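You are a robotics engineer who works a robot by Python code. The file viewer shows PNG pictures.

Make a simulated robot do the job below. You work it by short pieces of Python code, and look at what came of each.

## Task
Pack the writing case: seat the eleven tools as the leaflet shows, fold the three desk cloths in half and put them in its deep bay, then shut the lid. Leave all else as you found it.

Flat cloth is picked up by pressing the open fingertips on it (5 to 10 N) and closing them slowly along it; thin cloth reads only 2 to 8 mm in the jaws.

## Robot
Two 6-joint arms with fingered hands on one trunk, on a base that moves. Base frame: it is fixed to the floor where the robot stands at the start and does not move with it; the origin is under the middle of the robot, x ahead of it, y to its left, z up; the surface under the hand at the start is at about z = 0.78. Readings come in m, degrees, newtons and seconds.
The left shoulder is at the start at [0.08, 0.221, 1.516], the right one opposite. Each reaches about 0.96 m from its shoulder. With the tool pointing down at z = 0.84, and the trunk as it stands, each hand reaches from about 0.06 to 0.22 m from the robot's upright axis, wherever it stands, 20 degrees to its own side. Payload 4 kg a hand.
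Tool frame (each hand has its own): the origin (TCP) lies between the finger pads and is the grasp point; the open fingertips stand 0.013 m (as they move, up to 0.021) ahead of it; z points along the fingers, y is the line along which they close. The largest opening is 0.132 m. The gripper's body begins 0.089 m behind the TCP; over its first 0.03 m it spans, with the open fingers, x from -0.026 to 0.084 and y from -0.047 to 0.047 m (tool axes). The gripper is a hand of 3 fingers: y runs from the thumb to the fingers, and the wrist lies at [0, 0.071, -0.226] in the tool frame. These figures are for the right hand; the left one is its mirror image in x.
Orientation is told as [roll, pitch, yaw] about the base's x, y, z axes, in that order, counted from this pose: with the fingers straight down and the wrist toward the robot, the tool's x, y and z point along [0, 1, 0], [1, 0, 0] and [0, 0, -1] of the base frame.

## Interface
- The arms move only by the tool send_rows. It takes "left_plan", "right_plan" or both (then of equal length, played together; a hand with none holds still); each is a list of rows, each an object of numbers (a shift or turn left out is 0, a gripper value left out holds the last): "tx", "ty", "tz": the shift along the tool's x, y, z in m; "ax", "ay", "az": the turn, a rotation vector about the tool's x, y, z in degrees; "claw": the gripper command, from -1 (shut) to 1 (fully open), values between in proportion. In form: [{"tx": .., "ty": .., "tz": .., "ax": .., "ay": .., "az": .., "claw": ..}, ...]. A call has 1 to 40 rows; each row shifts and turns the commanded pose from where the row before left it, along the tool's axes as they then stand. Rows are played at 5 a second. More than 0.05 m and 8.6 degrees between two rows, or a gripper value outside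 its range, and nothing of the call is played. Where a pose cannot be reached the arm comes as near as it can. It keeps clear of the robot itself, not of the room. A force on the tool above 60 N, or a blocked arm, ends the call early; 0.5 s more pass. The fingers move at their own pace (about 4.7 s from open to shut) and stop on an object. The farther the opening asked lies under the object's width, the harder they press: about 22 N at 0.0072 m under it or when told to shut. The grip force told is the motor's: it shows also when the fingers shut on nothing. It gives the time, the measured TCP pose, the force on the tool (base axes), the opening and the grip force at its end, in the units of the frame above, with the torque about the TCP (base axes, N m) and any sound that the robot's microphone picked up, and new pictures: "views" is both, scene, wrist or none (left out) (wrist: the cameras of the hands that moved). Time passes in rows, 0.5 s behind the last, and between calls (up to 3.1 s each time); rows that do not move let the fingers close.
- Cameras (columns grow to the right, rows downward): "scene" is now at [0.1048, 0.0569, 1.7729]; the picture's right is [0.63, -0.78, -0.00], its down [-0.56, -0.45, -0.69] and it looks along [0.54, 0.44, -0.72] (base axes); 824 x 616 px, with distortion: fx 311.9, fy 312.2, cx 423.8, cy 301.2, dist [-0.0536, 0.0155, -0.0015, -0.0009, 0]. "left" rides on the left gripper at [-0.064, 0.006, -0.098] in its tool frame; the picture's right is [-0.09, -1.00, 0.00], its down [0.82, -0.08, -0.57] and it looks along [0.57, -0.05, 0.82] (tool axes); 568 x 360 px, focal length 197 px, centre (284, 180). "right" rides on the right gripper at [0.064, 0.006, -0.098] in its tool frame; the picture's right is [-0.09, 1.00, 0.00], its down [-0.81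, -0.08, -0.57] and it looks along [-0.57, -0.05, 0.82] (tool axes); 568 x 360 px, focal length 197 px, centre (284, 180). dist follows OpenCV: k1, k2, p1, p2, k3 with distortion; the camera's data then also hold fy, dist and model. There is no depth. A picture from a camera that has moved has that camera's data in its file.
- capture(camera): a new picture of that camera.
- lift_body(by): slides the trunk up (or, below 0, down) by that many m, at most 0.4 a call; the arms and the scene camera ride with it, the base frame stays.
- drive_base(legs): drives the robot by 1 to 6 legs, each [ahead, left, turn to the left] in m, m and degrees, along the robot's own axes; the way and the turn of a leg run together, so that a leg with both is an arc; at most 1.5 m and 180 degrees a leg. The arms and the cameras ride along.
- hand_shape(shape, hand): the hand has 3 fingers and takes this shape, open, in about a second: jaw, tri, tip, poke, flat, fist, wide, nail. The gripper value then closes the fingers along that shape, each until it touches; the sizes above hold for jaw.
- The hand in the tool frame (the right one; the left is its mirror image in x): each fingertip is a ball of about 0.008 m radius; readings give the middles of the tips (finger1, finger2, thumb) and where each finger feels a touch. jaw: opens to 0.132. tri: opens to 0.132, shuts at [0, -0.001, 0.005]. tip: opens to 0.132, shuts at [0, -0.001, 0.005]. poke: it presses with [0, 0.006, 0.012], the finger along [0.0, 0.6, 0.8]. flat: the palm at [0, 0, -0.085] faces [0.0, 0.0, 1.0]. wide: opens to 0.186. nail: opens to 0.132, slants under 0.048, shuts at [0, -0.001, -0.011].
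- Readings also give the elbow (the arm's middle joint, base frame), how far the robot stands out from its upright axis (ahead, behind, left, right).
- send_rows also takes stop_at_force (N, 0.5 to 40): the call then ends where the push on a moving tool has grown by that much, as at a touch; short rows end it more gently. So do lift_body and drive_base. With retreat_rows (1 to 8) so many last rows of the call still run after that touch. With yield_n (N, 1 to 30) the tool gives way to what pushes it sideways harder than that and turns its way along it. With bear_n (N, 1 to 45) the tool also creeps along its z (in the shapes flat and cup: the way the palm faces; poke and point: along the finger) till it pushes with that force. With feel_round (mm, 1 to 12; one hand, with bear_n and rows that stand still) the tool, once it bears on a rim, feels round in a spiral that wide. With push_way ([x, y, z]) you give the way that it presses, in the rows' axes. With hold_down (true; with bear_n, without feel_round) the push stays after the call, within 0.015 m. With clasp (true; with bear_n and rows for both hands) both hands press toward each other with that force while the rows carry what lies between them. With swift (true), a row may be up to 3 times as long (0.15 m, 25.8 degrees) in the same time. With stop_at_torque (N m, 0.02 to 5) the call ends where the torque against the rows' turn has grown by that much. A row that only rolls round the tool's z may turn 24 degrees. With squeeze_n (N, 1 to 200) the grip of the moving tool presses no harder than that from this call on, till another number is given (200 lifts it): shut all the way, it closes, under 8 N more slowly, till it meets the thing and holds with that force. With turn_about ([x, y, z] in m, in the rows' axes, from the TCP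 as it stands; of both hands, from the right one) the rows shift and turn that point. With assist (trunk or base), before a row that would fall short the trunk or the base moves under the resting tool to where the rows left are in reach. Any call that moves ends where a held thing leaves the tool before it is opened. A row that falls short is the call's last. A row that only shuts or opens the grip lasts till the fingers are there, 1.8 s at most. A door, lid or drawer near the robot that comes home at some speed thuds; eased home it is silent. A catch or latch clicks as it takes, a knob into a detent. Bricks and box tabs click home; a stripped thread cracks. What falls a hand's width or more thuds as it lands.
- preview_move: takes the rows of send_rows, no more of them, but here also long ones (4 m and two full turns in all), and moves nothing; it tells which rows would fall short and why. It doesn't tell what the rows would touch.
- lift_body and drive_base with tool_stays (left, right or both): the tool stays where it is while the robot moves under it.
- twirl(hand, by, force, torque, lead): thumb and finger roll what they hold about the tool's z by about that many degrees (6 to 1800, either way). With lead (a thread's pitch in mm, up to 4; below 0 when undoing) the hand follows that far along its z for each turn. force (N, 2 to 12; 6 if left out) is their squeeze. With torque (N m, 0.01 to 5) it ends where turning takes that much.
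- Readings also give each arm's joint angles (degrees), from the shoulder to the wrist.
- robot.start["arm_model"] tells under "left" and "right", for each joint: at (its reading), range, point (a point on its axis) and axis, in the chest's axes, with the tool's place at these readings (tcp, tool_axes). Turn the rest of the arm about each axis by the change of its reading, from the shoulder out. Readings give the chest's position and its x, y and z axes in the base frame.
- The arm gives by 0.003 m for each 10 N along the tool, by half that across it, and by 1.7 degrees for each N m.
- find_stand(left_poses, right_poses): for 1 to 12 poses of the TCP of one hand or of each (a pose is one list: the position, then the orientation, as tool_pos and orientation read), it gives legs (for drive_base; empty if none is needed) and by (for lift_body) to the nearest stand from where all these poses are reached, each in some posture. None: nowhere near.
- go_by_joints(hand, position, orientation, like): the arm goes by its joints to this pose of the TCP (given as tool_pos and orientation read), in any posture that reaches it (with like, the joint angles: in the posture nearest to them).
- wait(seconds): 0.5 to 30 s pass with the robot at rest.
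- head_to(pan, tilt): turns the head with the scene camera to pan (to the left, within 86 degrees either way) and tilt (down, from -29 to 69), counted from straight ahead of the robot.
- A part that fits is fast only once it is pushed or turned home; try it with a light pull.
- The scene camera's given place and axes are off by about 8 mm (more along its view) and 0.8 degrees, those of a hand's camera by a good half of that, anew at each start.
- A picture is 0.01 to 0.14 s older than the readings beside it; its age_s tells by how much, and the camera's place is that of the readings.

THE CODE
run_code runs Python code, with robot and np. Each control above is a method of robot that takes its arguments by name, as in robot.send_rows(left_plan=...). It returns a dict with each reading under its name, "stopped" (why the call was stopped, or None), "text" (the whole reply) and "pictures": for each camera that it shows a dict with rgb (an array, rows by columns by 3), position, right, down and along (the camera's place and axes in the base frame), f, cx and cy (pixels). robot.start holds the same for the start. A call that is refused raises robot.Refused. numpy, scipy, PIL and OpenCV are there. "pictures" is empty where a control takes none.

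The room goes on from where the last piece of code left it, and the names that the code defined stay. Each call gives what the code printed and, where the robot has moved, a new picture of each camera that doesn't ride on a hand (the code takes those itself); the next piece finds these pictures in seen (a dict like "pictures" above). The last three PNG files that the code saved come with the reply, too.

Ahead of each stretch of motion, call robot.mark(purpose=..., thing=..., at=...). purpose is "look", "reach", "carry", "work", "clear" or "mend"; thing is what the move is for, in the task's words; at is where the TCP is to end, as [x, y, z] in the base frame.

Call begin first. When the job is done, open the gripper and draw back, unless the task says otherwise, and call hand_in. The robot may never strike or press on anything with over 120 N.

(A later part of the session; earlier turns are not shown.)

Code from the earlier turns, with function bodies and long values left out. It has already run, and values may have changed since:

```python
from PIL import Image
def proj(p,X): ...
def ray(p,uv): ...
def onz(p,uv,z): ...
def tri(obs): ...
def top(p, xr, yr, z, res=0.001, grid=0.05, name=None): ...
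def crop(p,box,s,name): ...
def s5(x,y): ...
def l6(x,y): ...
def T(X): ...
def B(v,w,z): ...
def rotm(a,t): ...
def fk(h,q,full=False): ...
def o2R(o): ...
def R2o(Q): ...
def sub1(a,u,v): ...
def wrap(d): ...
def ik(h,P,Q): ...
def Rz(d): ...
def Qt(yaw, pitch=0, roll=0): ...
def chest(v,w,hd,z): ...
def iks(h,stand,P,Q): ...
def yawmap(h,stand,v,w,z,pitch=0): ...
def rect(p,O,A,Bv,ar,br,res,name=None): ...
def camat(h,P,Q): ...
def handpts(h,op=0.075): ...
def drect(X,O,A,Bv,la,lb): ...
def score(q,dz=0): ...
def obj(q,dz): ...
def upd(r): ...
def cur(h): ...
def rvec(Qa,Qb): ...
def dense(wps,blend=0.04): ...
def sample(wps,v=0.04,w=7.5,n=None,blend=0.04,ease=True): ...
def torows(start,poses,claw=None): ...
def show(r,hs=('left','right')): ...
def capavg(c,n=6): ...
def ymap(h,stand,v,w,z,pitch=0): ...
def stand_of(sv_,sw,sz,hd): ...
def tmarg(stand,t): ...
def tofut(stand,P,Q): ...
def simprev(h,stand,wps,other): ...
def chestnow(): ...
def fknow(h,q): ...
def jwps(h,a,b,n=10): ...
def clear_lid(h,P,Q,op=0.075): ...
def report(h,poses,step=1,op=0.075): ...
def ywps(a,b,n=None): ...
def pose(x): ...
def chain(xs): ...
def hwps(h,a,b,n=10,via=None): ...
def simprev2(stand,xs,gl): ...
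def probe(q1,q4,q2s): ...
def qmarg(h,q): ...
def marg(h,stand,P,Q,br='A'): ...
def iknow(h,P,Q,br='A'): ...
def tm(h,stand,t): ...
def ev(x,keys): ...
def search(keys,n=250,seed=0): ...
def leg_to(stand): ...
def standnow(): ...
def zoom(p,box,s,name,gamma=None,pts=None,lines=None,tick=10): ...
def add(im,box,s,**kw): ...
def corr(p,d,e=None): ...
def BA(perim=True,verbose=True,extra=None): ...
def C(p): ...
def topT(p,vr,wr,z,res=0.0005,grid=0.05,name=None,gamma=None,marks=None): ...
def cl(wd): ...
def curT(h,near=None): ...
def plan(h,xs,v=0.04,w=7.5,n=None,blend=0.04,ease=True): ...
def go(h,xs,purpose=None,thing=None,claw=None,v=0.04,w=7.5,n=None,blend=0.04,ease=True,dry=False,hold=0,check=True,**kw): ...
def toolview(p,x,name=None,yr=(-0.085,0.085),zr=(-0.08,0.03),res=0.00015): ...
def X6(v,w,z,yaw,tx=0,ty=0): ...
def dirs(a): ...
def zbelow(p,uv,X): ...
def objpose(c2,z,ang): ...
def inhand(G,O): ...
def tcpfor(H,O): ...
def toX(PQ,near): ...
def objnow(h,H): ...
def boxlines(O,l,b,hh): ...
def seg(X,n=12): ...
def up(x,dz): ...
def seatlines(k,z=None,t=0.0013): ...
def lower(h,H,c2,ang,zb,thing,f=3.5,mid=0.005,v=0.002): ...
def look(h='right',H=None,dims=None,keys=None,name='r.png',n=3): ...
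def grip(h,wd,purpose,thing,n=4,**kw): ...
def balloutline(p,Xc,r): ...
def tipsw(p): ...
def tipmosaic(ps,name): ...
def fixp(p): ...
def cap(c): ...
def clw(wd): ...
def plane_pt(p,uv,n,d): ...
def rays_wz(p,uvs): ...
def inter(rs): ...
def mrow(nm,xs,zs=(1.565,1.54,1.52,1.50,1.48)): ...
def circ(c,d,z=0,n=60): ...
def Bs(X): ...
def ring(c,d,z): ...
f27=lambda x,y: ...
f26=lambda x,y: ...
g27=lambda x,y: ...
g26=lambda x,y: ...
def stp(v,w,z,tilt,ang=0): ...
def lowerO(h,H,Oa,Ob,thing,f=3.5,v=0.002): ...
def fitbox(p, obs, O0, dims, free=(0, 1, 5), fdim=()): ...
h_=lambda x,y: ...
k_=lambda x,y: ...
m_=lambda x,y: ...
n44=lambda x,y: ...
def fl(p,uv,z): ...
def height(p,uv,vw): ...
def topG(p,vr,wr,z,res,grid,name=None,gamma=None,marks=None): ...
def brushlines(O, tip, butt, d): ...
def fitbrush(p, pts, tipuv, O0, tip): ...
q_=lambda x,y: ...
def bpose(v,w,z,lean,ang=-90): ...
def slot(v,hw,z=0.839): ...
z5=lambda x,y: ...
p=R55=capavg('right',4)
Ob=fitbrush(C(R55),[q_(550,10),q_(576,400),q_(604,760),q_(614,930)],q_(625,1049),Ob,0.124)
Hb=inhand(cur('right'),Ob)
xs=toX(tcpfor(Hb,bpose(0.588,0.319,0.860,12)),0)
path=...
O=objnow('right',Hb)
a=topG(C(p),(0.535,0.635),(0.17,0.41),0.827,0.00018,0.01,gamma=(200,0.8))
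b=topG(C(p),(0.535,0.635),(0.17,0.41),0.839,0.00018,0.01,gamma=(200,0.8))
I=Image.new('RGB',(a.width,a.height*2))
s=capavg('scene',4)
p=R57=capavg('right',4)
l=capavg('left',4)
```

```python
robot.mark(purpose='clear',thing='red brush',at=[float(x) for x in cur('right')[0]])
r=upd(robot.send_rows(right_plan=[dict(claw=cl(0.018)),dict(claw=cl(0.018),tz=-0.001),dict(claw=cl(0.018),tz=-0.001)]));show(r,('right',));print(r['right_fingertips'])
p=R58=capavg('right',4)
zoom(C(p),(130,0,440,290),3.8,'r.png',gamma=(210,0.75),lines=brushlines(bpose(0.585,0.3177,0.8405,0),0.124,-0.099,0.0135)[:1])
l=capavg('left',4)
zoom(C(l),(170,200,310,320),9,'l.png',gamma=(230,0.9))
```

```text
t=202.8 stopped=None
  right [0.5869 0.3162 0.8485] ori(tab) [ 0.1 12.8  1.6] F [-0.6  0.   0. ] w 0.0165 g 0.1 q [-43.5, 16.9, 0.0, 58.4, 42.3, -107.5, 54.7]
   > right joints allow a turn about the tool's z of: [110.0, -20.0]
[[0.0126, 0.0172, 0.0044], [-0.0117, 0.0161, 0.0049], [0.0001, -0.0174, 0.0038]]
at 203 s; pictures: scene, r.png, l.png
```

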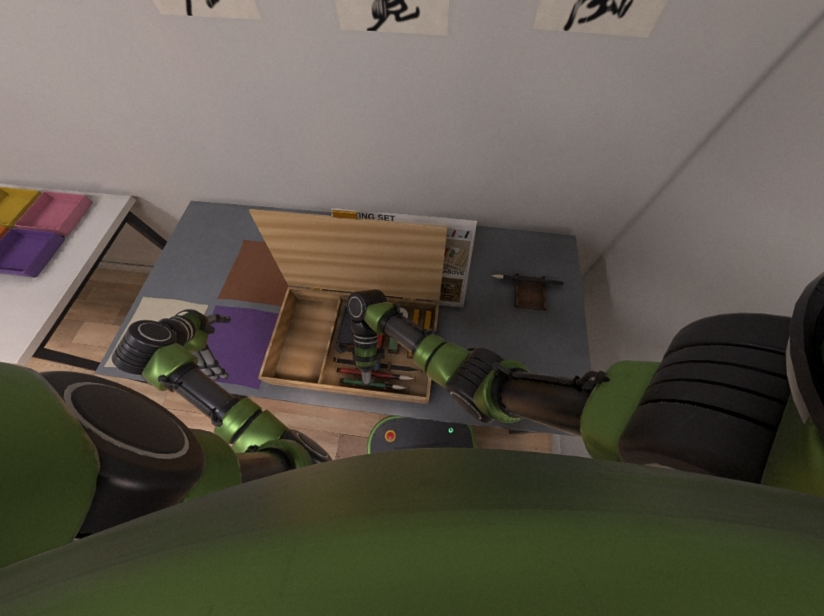

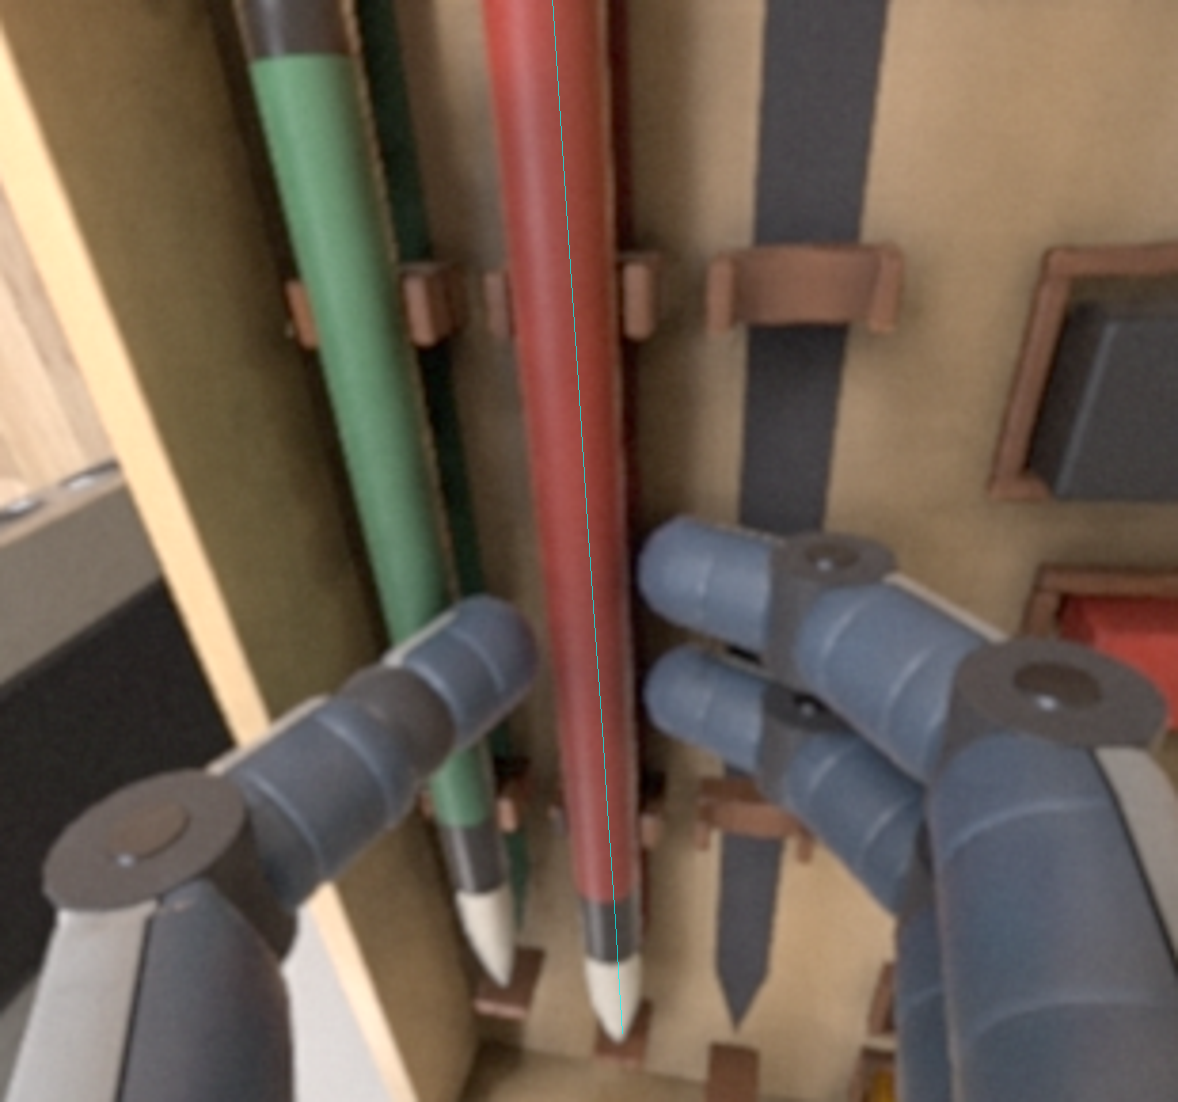

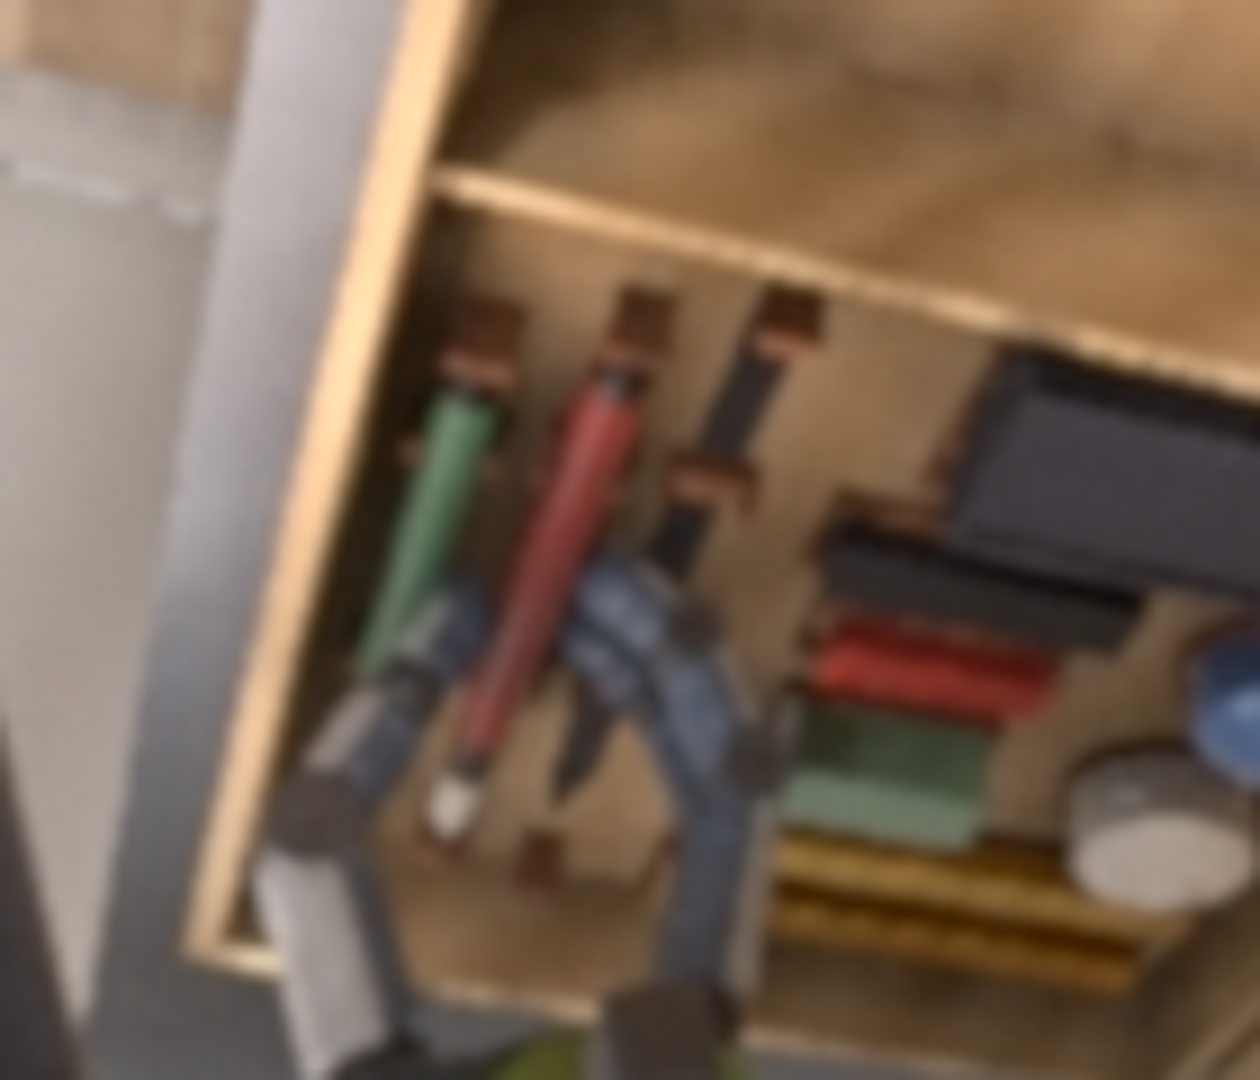

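```python
path=[(0.593,0.3162,0.877,1.5,11),(0.63,0.25,0.898,-22,4),(0.725,0.08,0.902,-82),(0.87,-0.10,0.876,-152),(0.9762,-0.162,0.836,-180)]
r=go('right',path,'reach','black brush',v=0.045,w=8.2,claw=lambda i,n: cl(0.018) if i<3 else cl(0.028))
p=R59=capavg('right',4)
topG(C(p),(0.90,1.03),(-0.30,0.0),0.8003,0.00022,0.01,'t.png',gamma=(170,0.7))
s=capavg('scene',3)
zoom(C(s),(250,270,470,410),6,'s.png',gamma=(200,0.8))
```

```text
t=208.4 stopped=None
  right [ 0.9759 -0.1642  0.8354] ori(tab) [  0.    0.  179.7] F [-0.9 -0.5  0.1] w 0.0278 g 0.2 q [23.7, 18.0, 0.0, 58.3, 12.3, -37.4, 161.2]
   > right joints allow a turn about the tool's z of: [0.0, -80.0]
at 208 s; pictures: scene, t.png, s.png
```

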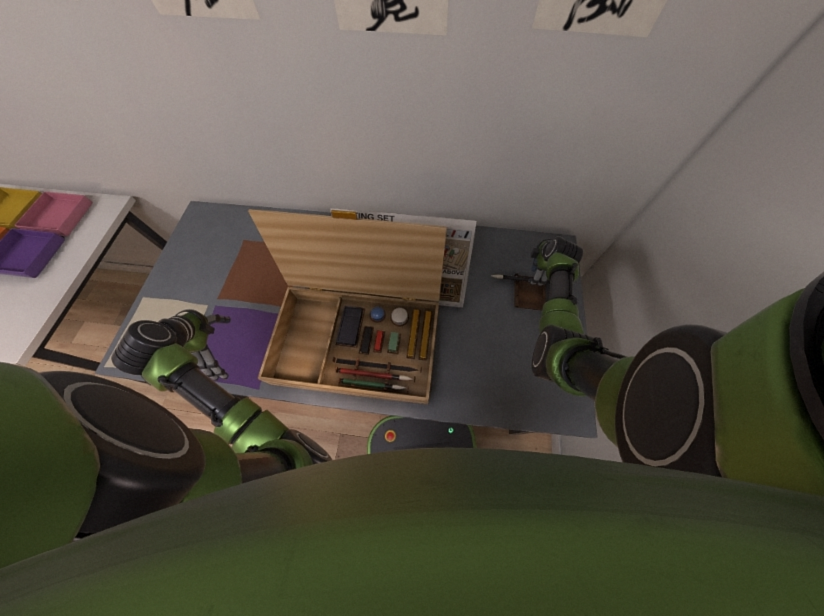

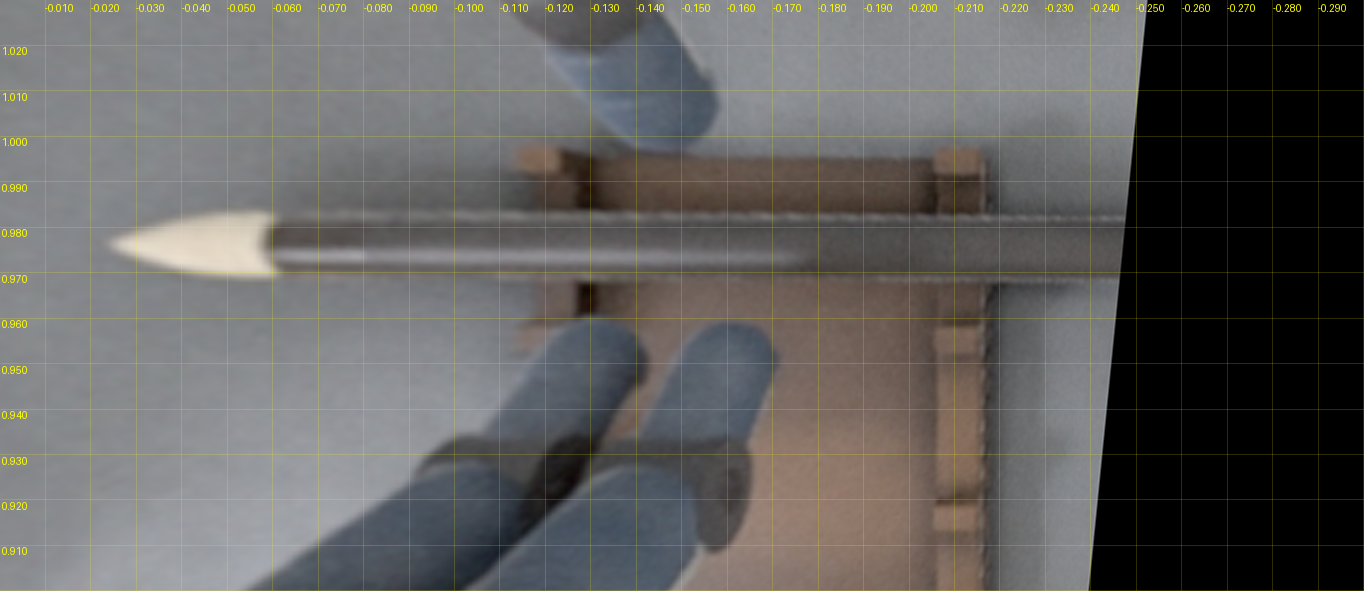

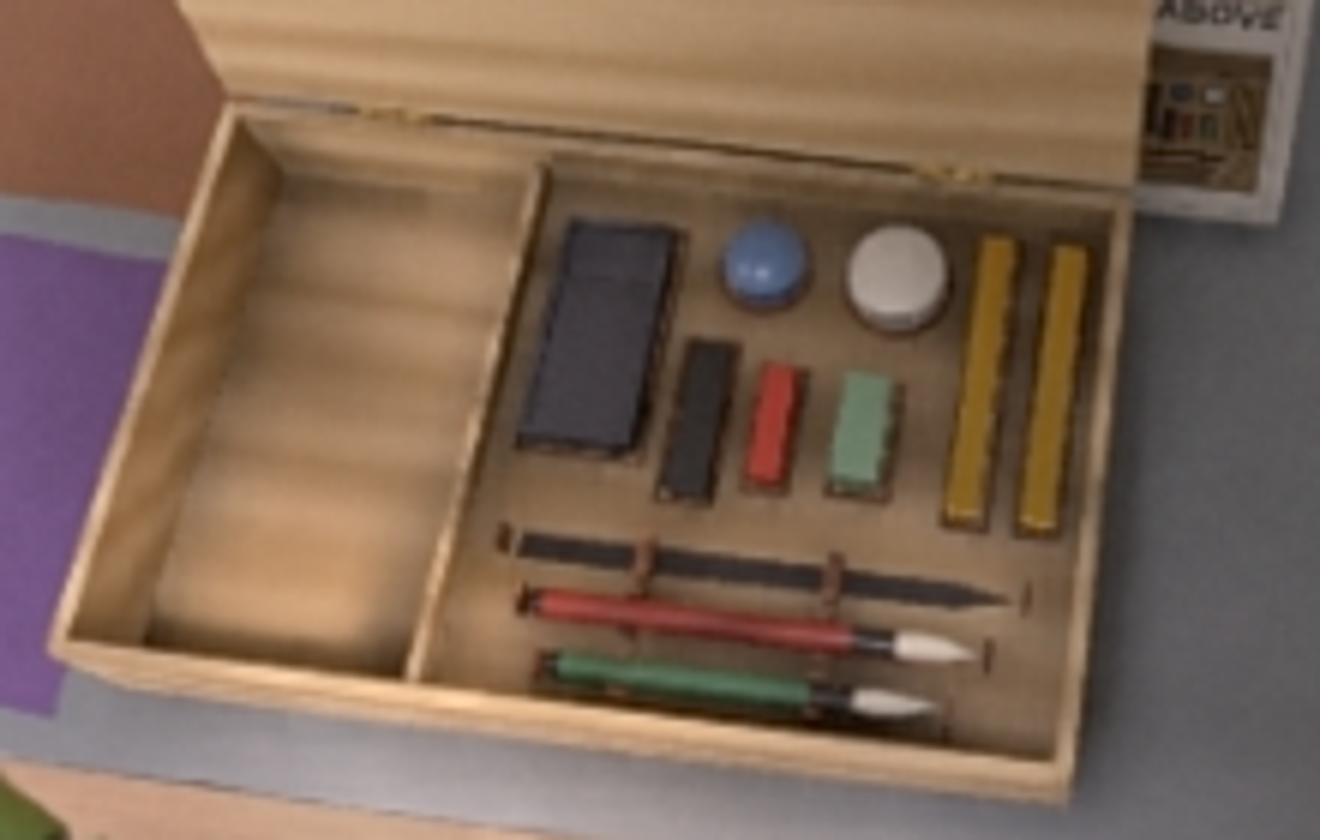

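```python
r=go('right',[(0.976,-0.1625,0.8045,-180)],'reach','black brush',claw=cl(0.028),v=0.012)
r=grip('right',0,'reach','black brush',n=4,squeeze_n=8)
p=R60=capavg('right',4)
Ob=objpose((0.976,-0.162),0.8003,90)
zoom(C(p),(130,0,440,290),3.8,'r.png',gamma=(190,0.75),lines=brushlines(Ob,0.139,-0.114,0.0145))
```

```text
t=210.6 stopped=None
  right [ 0.9748 -0.1615  0.804 ] ori(tab) [   0.    -0.3 -179.7] F [-0.4 -0.3 -0.3] w 0.0278 g 0.1 q [23.4, 20.8, 0.0, 48.4, 15.2, -30.9, 157.6]
   > right joints allow a turn about the tool's z of: [0.0, -60.0]
t=212.3 stopped=None
  right [ 0.975  -0.1613  0.8042] ori(tab) [   0.    -0.3 -179.7] F [-0.3 -0.3  0. ] w 0.0087 g 7.9 q [23.4, 20.8, 0.0, 48.4, 15.2, -30.9, 157.6]
   > left_mean force: [-0.42, 0.27, 0.43]
   > right_mean force: [-0.2, -0.43, -0.14]
   > right_touch: [[0.0124, 0.0075, 0.0051], [-0.0107, 0.0064, 0.0061], [0.0001, -0.0068, 0.0041]]
   > right joints allow a turn about the tool's z of: [0.0, -60.0]
[[0.0119, 0.0136, 0.0053], [-0.0119, 0.0124, 0.005], [0.0003, -0.0144, 0.0036]]
at 212 s; pictures: scene, r.png
```

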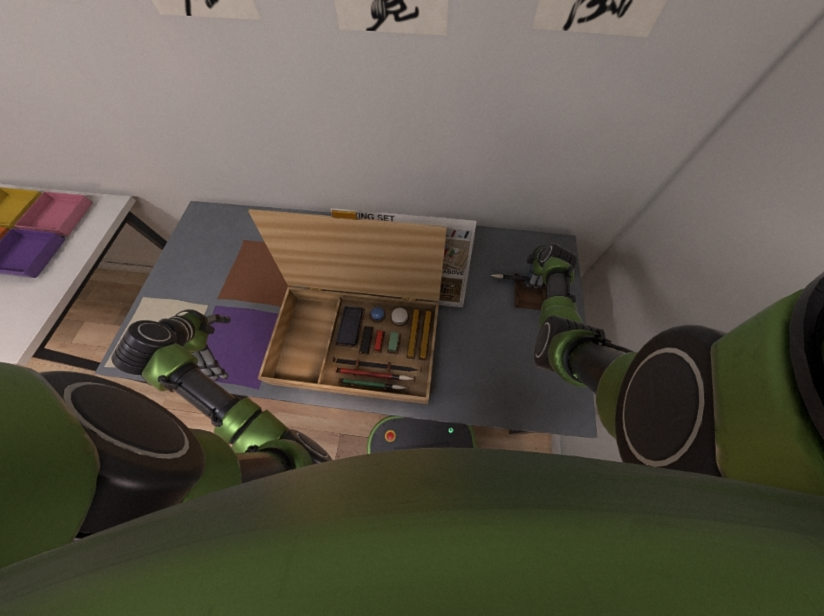

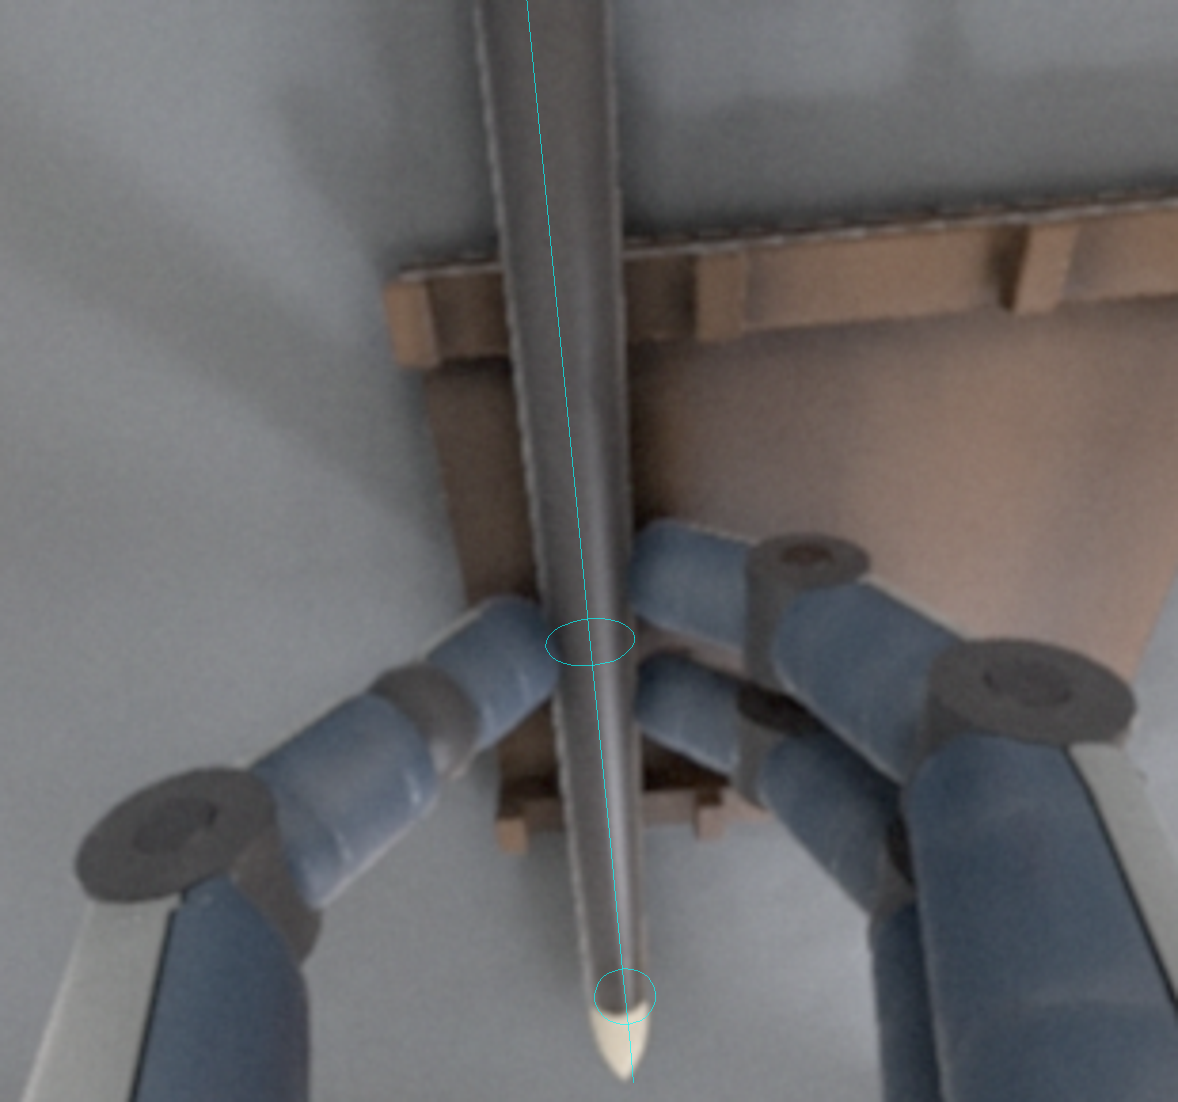

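```python
Ob=fitbrush(C(R60),[q_(543,10),q_(572,400),q_(601,760),q_(617,990)],q_(626,1082),Ob,0.1385)
Hb=inhand(cur('right'),Ob);print(Hb[0])
xs=toX(tcpfor(Hb,bpose(0.617,0.3175,0.863,12)),0);print(xs)
path=[(0.972,-0.162,0.838,-180),(0.86,-0.11,0.882,-152),(0.71,0.07,0.905,-80),(0.645,0.26,0.90,-18,4),(0.624,0.316,0.885,xs[3],10),xs]
ps=plan('right',path,0.04,8.2)
for P,Q in ps[::2]:
    O=(P+Q@Hb[0],Q@Hb[1]);print(T(O[0]+O[1][:,0]*0.139).round(3),T(O[0]-O[1][:,0]*0.115).round(3))
```

```text
brush [ 0.9758 -0.1618  0.8003] [ 0.    0.   88.99] [-0.1  0.2 -0.2  0.3 -0.2  0. ]
[ 0.00050449 -0.00088816  0.0038954 ]
[ 0.61867069  0.31701545  0.86663201  1.30864719 11.70007825  0.00685153]
[ 0.977 -0.023  0.818] [ 0.972 -0.277  0.818]
[ 0.897 -0.003  0.854] [ 0.946 -0.252  0.853]
[0.798 0.015 0.878] [ 0.914 -0.21   0.877]
[0.73  0.033 0.884] [ 0.905 -0.151  0.884]
[0.672 0.043 0.889] [ 0.891 -0.085  0.889]
[0.623 0.048 0.894] [ 0.87  -0.014  0.894]
[0.585 0.049 0.899] [0.839 0.059 0.899]
[0.568 0.057 0.902] [0.809 0.137 0.899]
[0.568 0.072 0.902] [0.777 0.216 0.896]
[0.578 0.092 0.902] [0.738 0.29  0.894]
[0.594 0.122 0.9  ] [0.692 0.356 0.894]
[0.613 0.158 0.889] [0.645 0.41  0.885]
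[0.617 0.178 0.863] [0.617 0.432 0.863]
at 212 s; pictures: none, as the robot has not moved
```

```python
path=[(0.972,-0.162,0.838,-180),(0.85,-0.115,0.882,-152),(0.688,0.06,0.905,-82),(0.64,0.26,0.90,-18,4),(0.624,0.316,0.885,xs[3],10),xs]
r=go('right',path,'carry','black brush',v=0.04,w=8.2)
p=R61=capavg('right',4)
O=objnow('right',Hb);print(T(O[0]),T(O[1][:,0]))
zoom(C(p),(0,0,568,360),2.5,'r.png',gamma=(210,0.8),lines=brushlines(O,0.1385,-0.1145,0.0145))
a=topG(C(p),(0.56,0.66),(0.16,0.41),0.827,0.00018,0.01,gamma=(200,0.8))
b=topG(C(p),(0.56,0.66),(0.16,0.41),0.8405,0.00018,0.01,gamma=(200,0.8))
I=Image.new('RGB',(a.width,a.height*2));I.paste(a,(0,0));I.paste(b,(0,a.height));I.save('t.png')
s=capavg('scene',4)
zoom(C(s),(310,340,440,410),10,'s.png',gamma=(200,0.8))
```

```text
t=218.5 stopped=None
  right [0.6191 0.3179 0.8664] ori(tab) [ 0.4 11.5  1.2] F [-0.1 -0.5  0.9] w 0.0084 g 8.8 q [-40.8, 18.6, 0.0, 59.6, 40.9, -110.2, 54.4]
   > right_touch: [[0.0124, 0.007, 0.0055], [-0.0119, 0.0066, 0.0062], [0.0, -0.0075, 0.0035]]
   > right joints allow a turn about the tool's z of: [110.0, -10.0]
[0.6175 0.3184 0.8628] [-0.0028 -1.     -0.0022]
at 218 s; pictures: scene, r.png, t.png, s.png
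```

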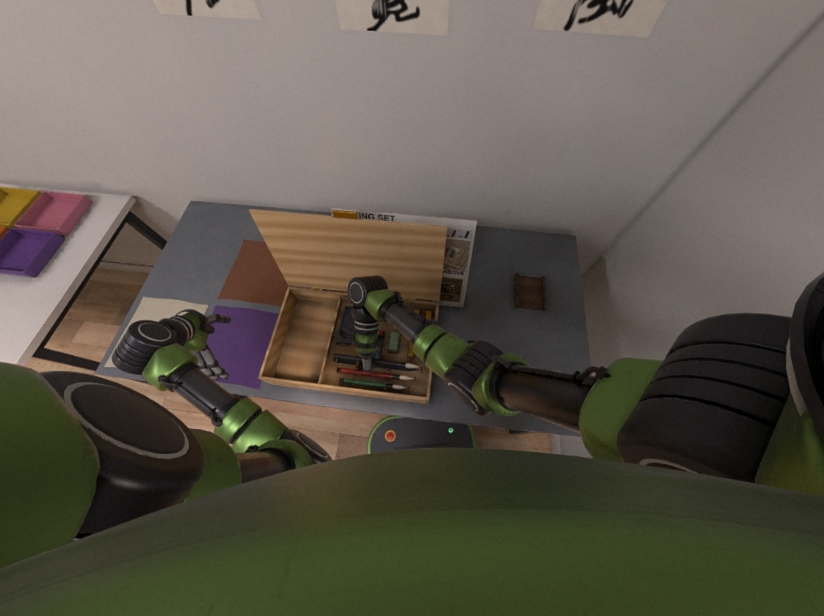

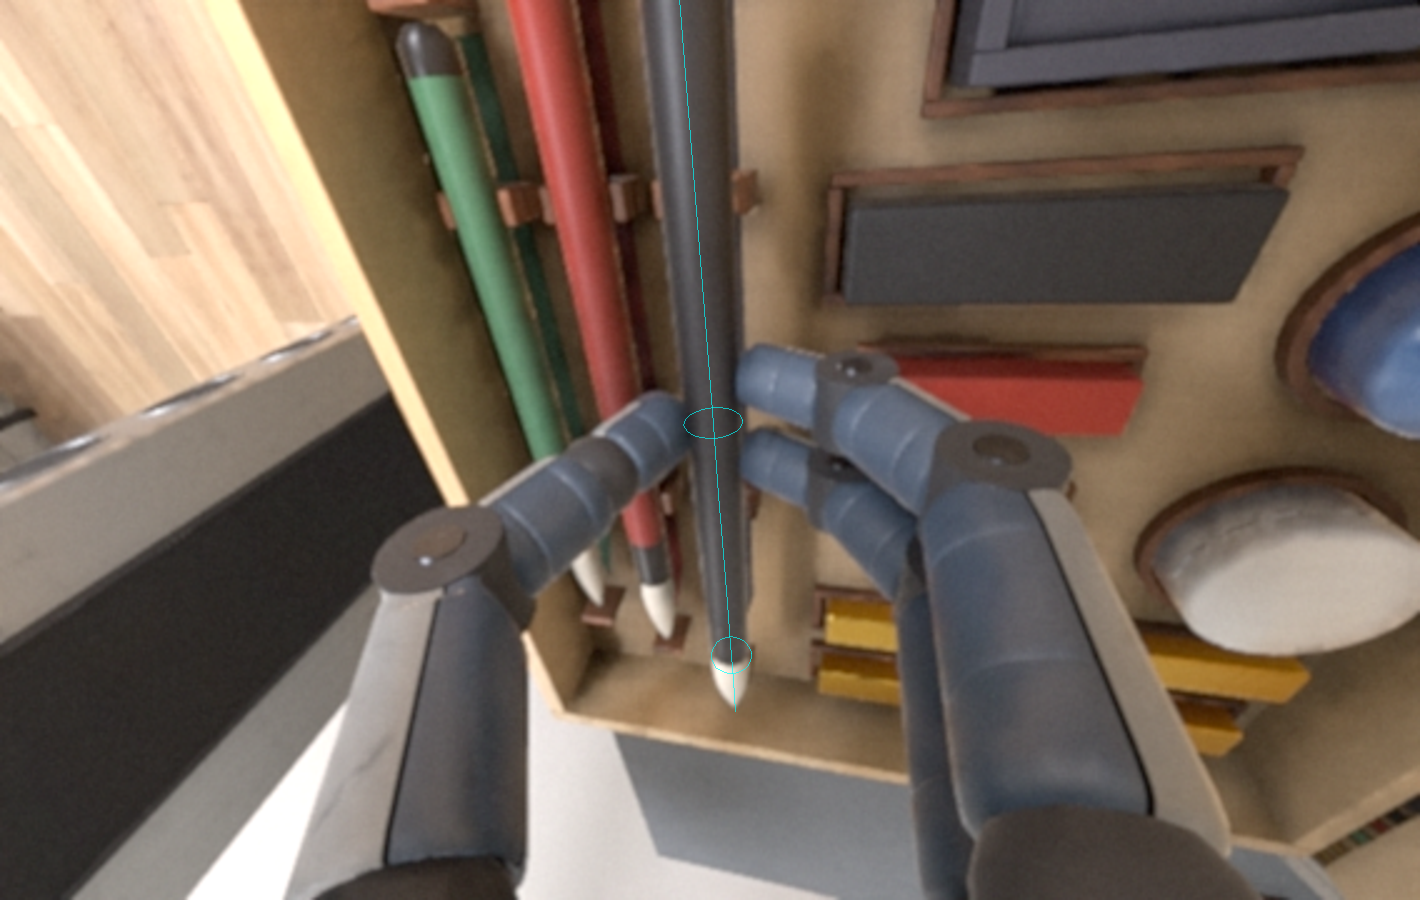

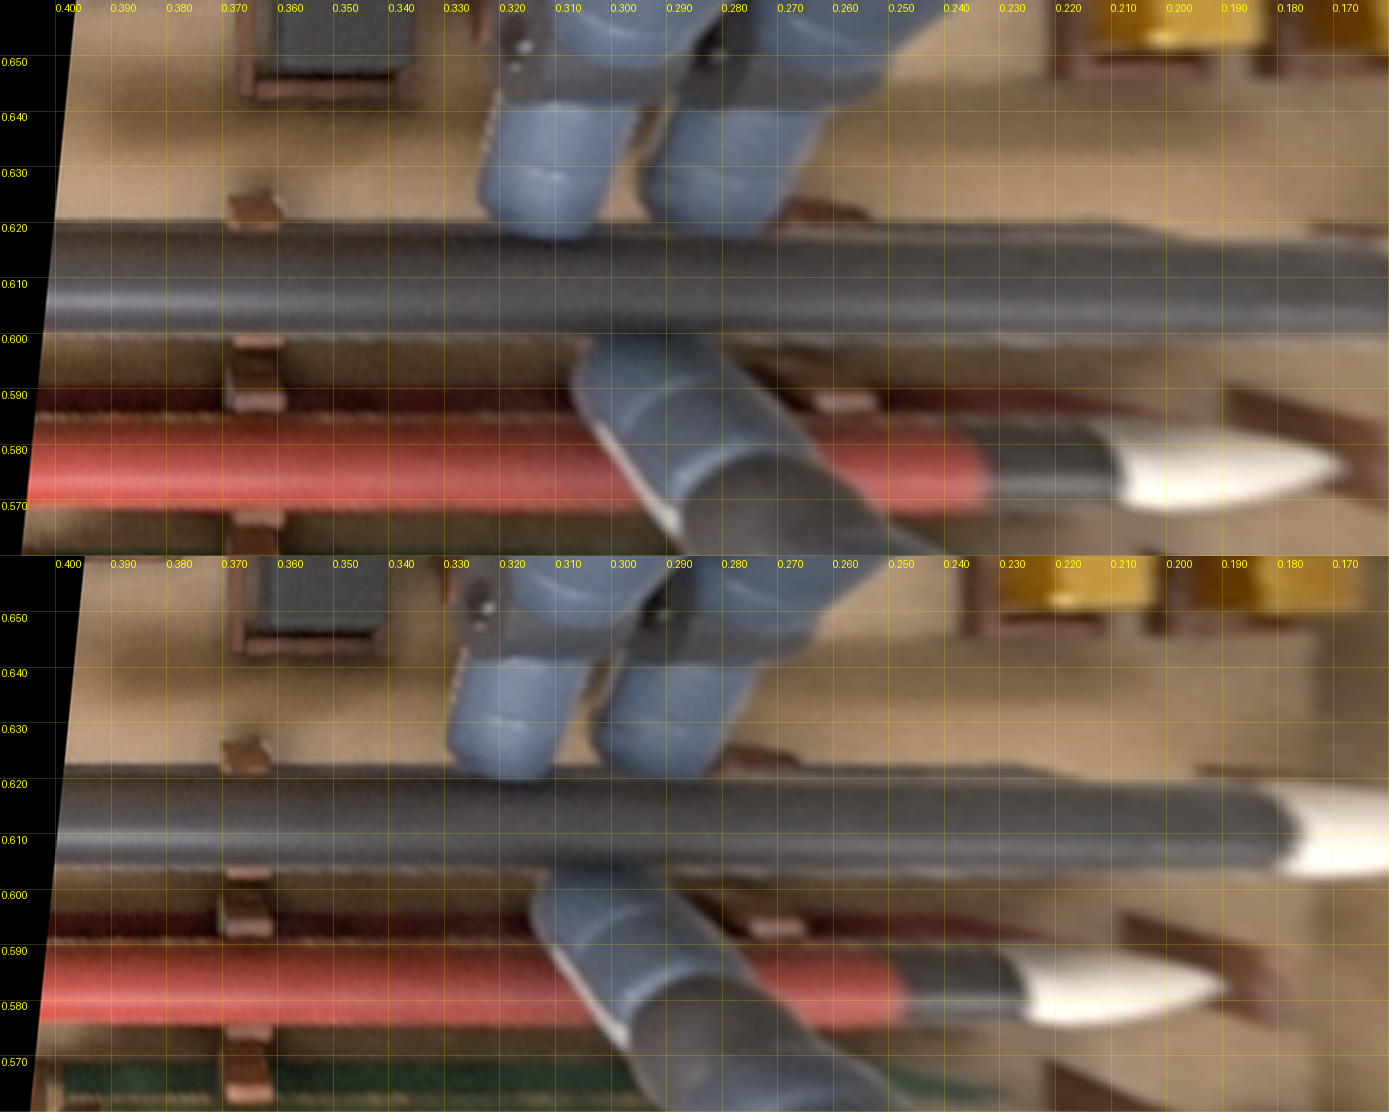

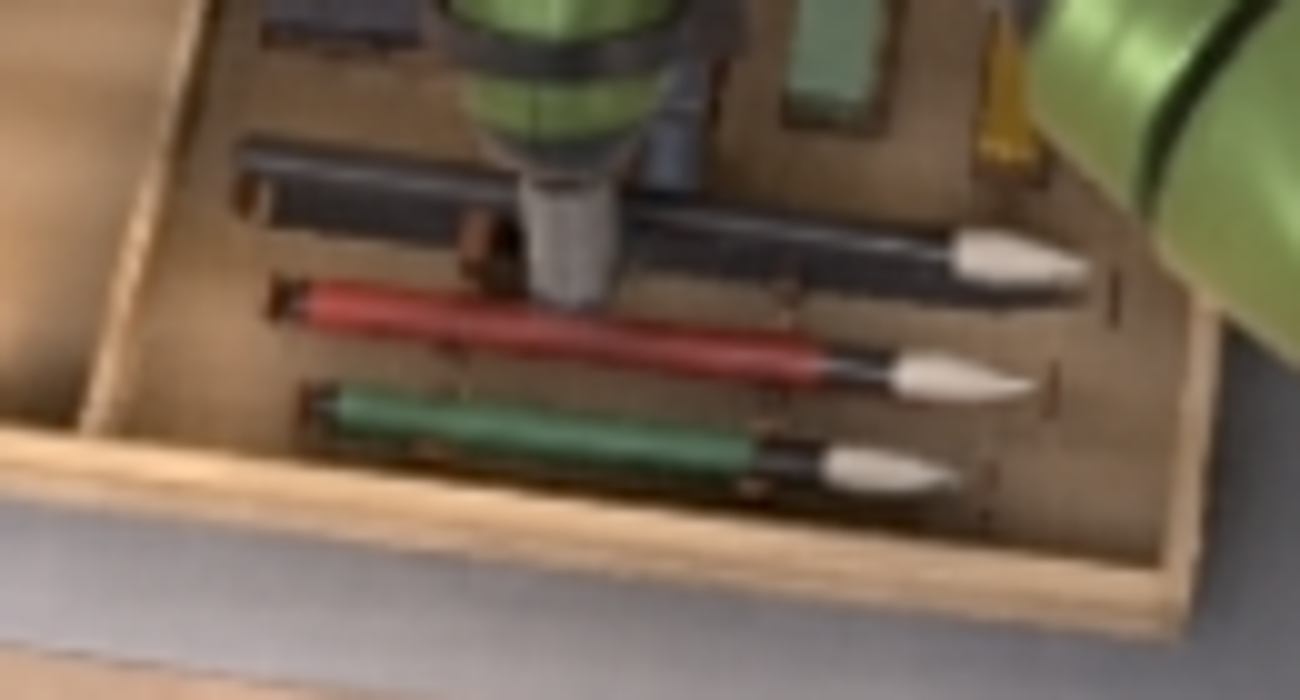

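```python
r=lowerO('right',Hb,bpose(0.6147,0.3184,0.849,13,-89.9),bpose(0.6140,0.3184,0.8435,13,-89.9),'black brush',f=3.5,v=0.0025)
p=R62=capavg('right',4)
zoom(C(p),(130,0,440,290),3.8,'r.png',gamma=(210,0.75))
l=capavg('left',4)
zoom(C(l),(170,200,310,320),9,'l.png',gamma=(230,0.9))
```

```text
t=220.4 stopped=None
  right [0.6158 0.3179 0.8475] ori(tab) [ 0.2 12.6  1.6] F [-0.1  0.   1.2] w 0.0084 g 7.8 q [-40.9, 20.6, 0.0, 52.8, 40.4, -107.6, 51.2]
   > right_touch: [[0.0124, 0.0068, 0.0044], [-0.0108, 0.0058, 0.0061], [-0.0003, -0.007, 0.0038]]
   > right joints allow a turn about the tool's z of: [110.0, -30.0]
7 rows; object [0.614  0.3184 0.8439] [-12.9   -0.1  -89.72]
at 220 s; pictures: scene, r.png, l.png
```

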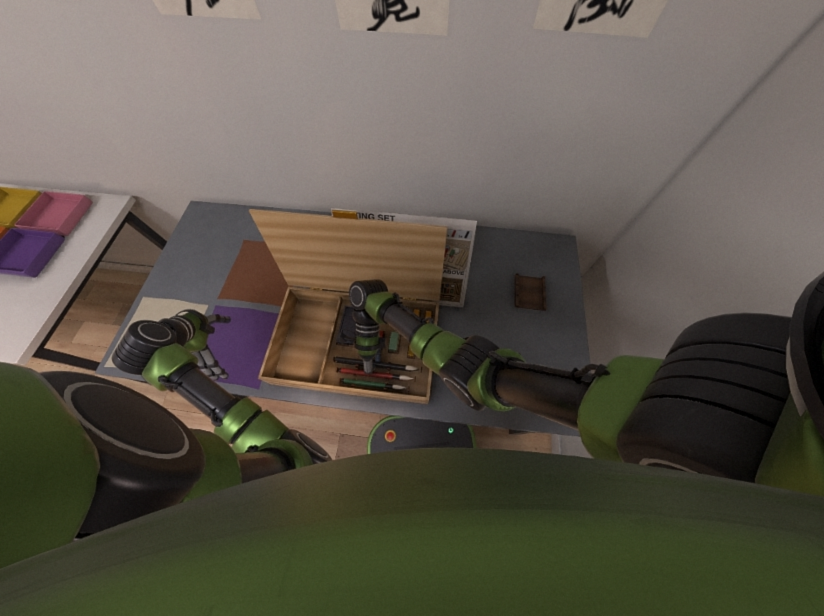

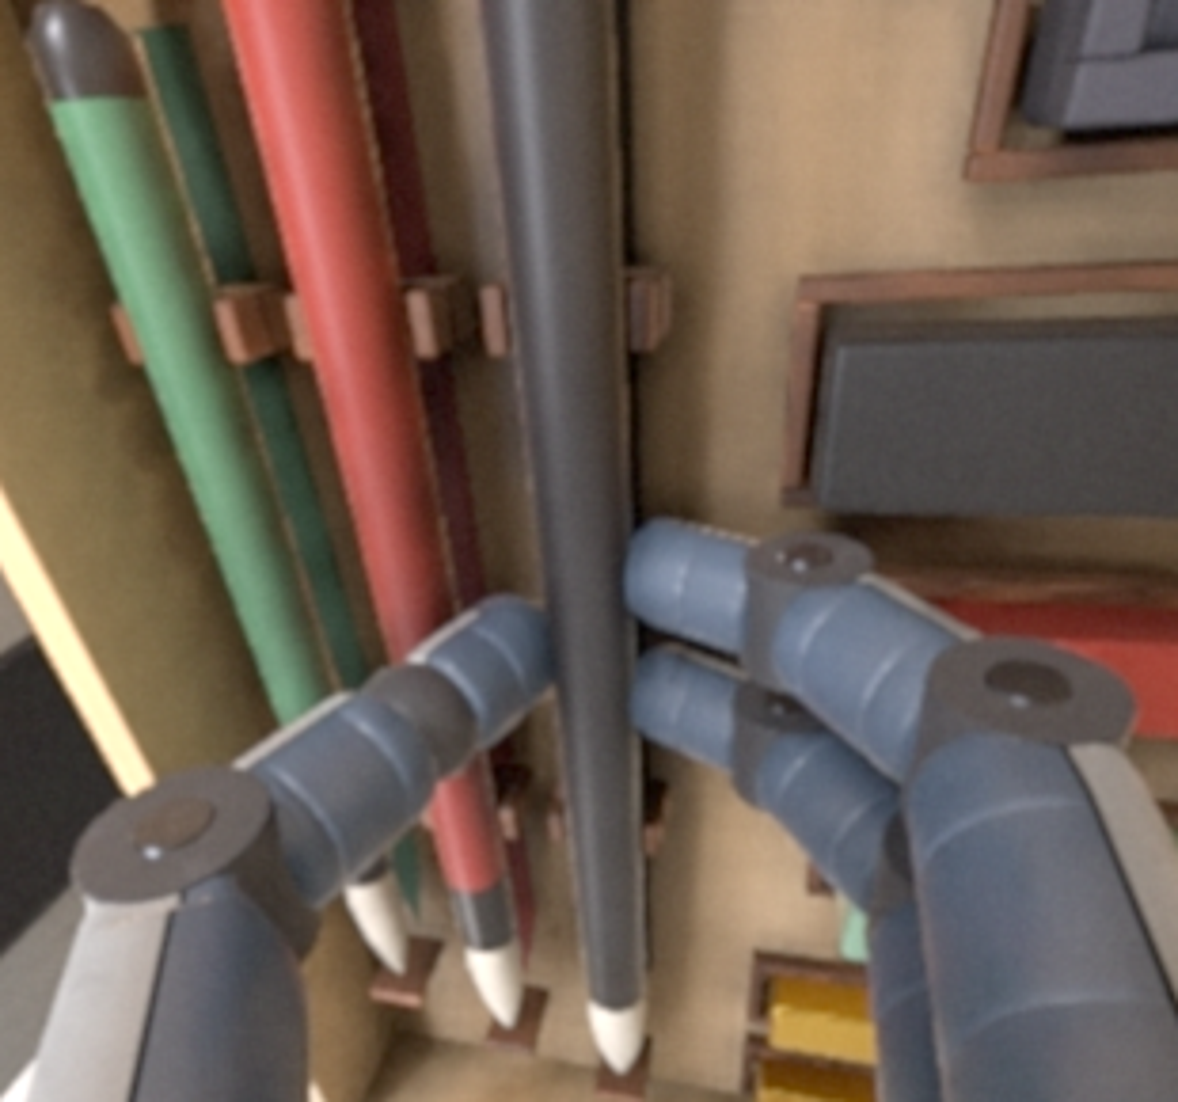

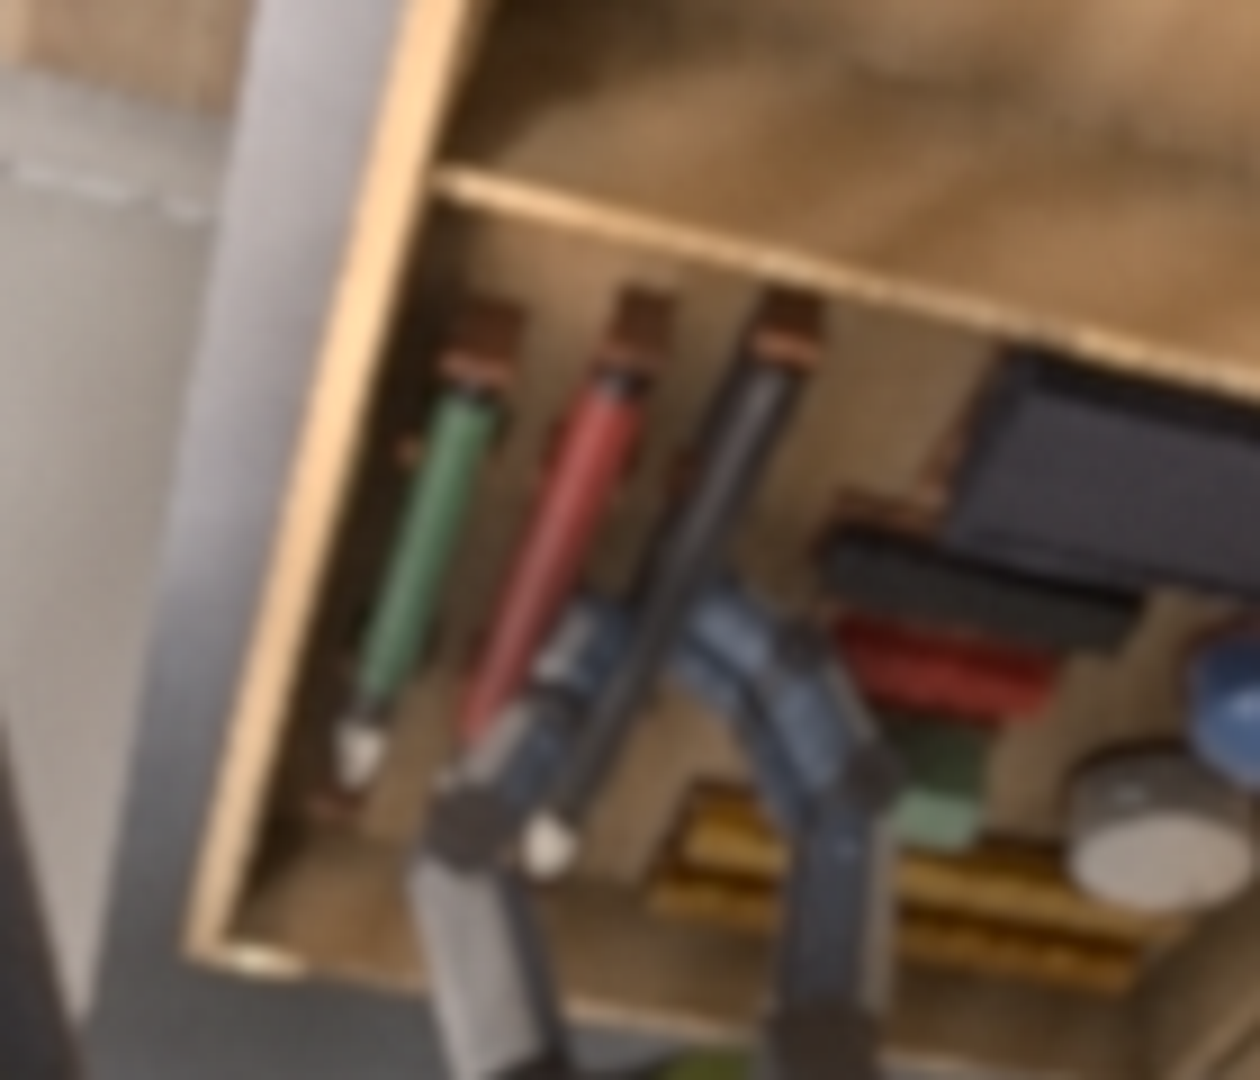

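```python
robot.mark(purpose='clear',thing='black brush',at=[float(x) for x in cur('right')[0]])
r=upd(robot.send_rows(right_plan=[dict(claw=cl(0.019)),dict(claw=cl(0.019),tz=-0.001),dict(claw=cl(0.019),tz=-0.001)]));show(r,('right',));print(r['right_fingertips'])
p=R63=capavg('right',4)
zoom(C(p),(0,0,568,360),2.5,'r.png',gamma=(210,0.8),lines=brushlines(bpose(0.6137,0.3184,0.841,0),0.1385,-0.1145,0.0145)[:1])
s=S63=capavg('scene',6)
topG(C(s),(0.45,1.25),(0.55,1.30),0.781,0.0006,0.05,'t.png',gamma=(200,0.8))
l=L63=capavg('left',4)
topG(C(l),(0.45,1.25),(0.55,1.30),0.781,0.0006,0.05,'t2.png',gamma=(240,0.9))
```

```text
t=222.8 stopped=None
  right [0.6167 0.318  0.8496] ori(tab) [ 0.2 12.6  1.7] F [ 2.  -0.5  1.4] w 0.0183 g 0.0 q [-40.8, 20.5, 0.0, 53.3, 40.5, -108.0, 51.5]
   > right_touch: [-, -, [0.0, -0.0257, 0.01]]
   > right joints allow a turn about the tool's z of: [110.0, -20.0]
[[0.0115, 0.0187, 0.0058], [-0.0119, 0.017, 0.0054], [0.0005, -0.0186, 0.0042]]
at 223 s; pictures: scene, r.png, t.png, t2.png
```

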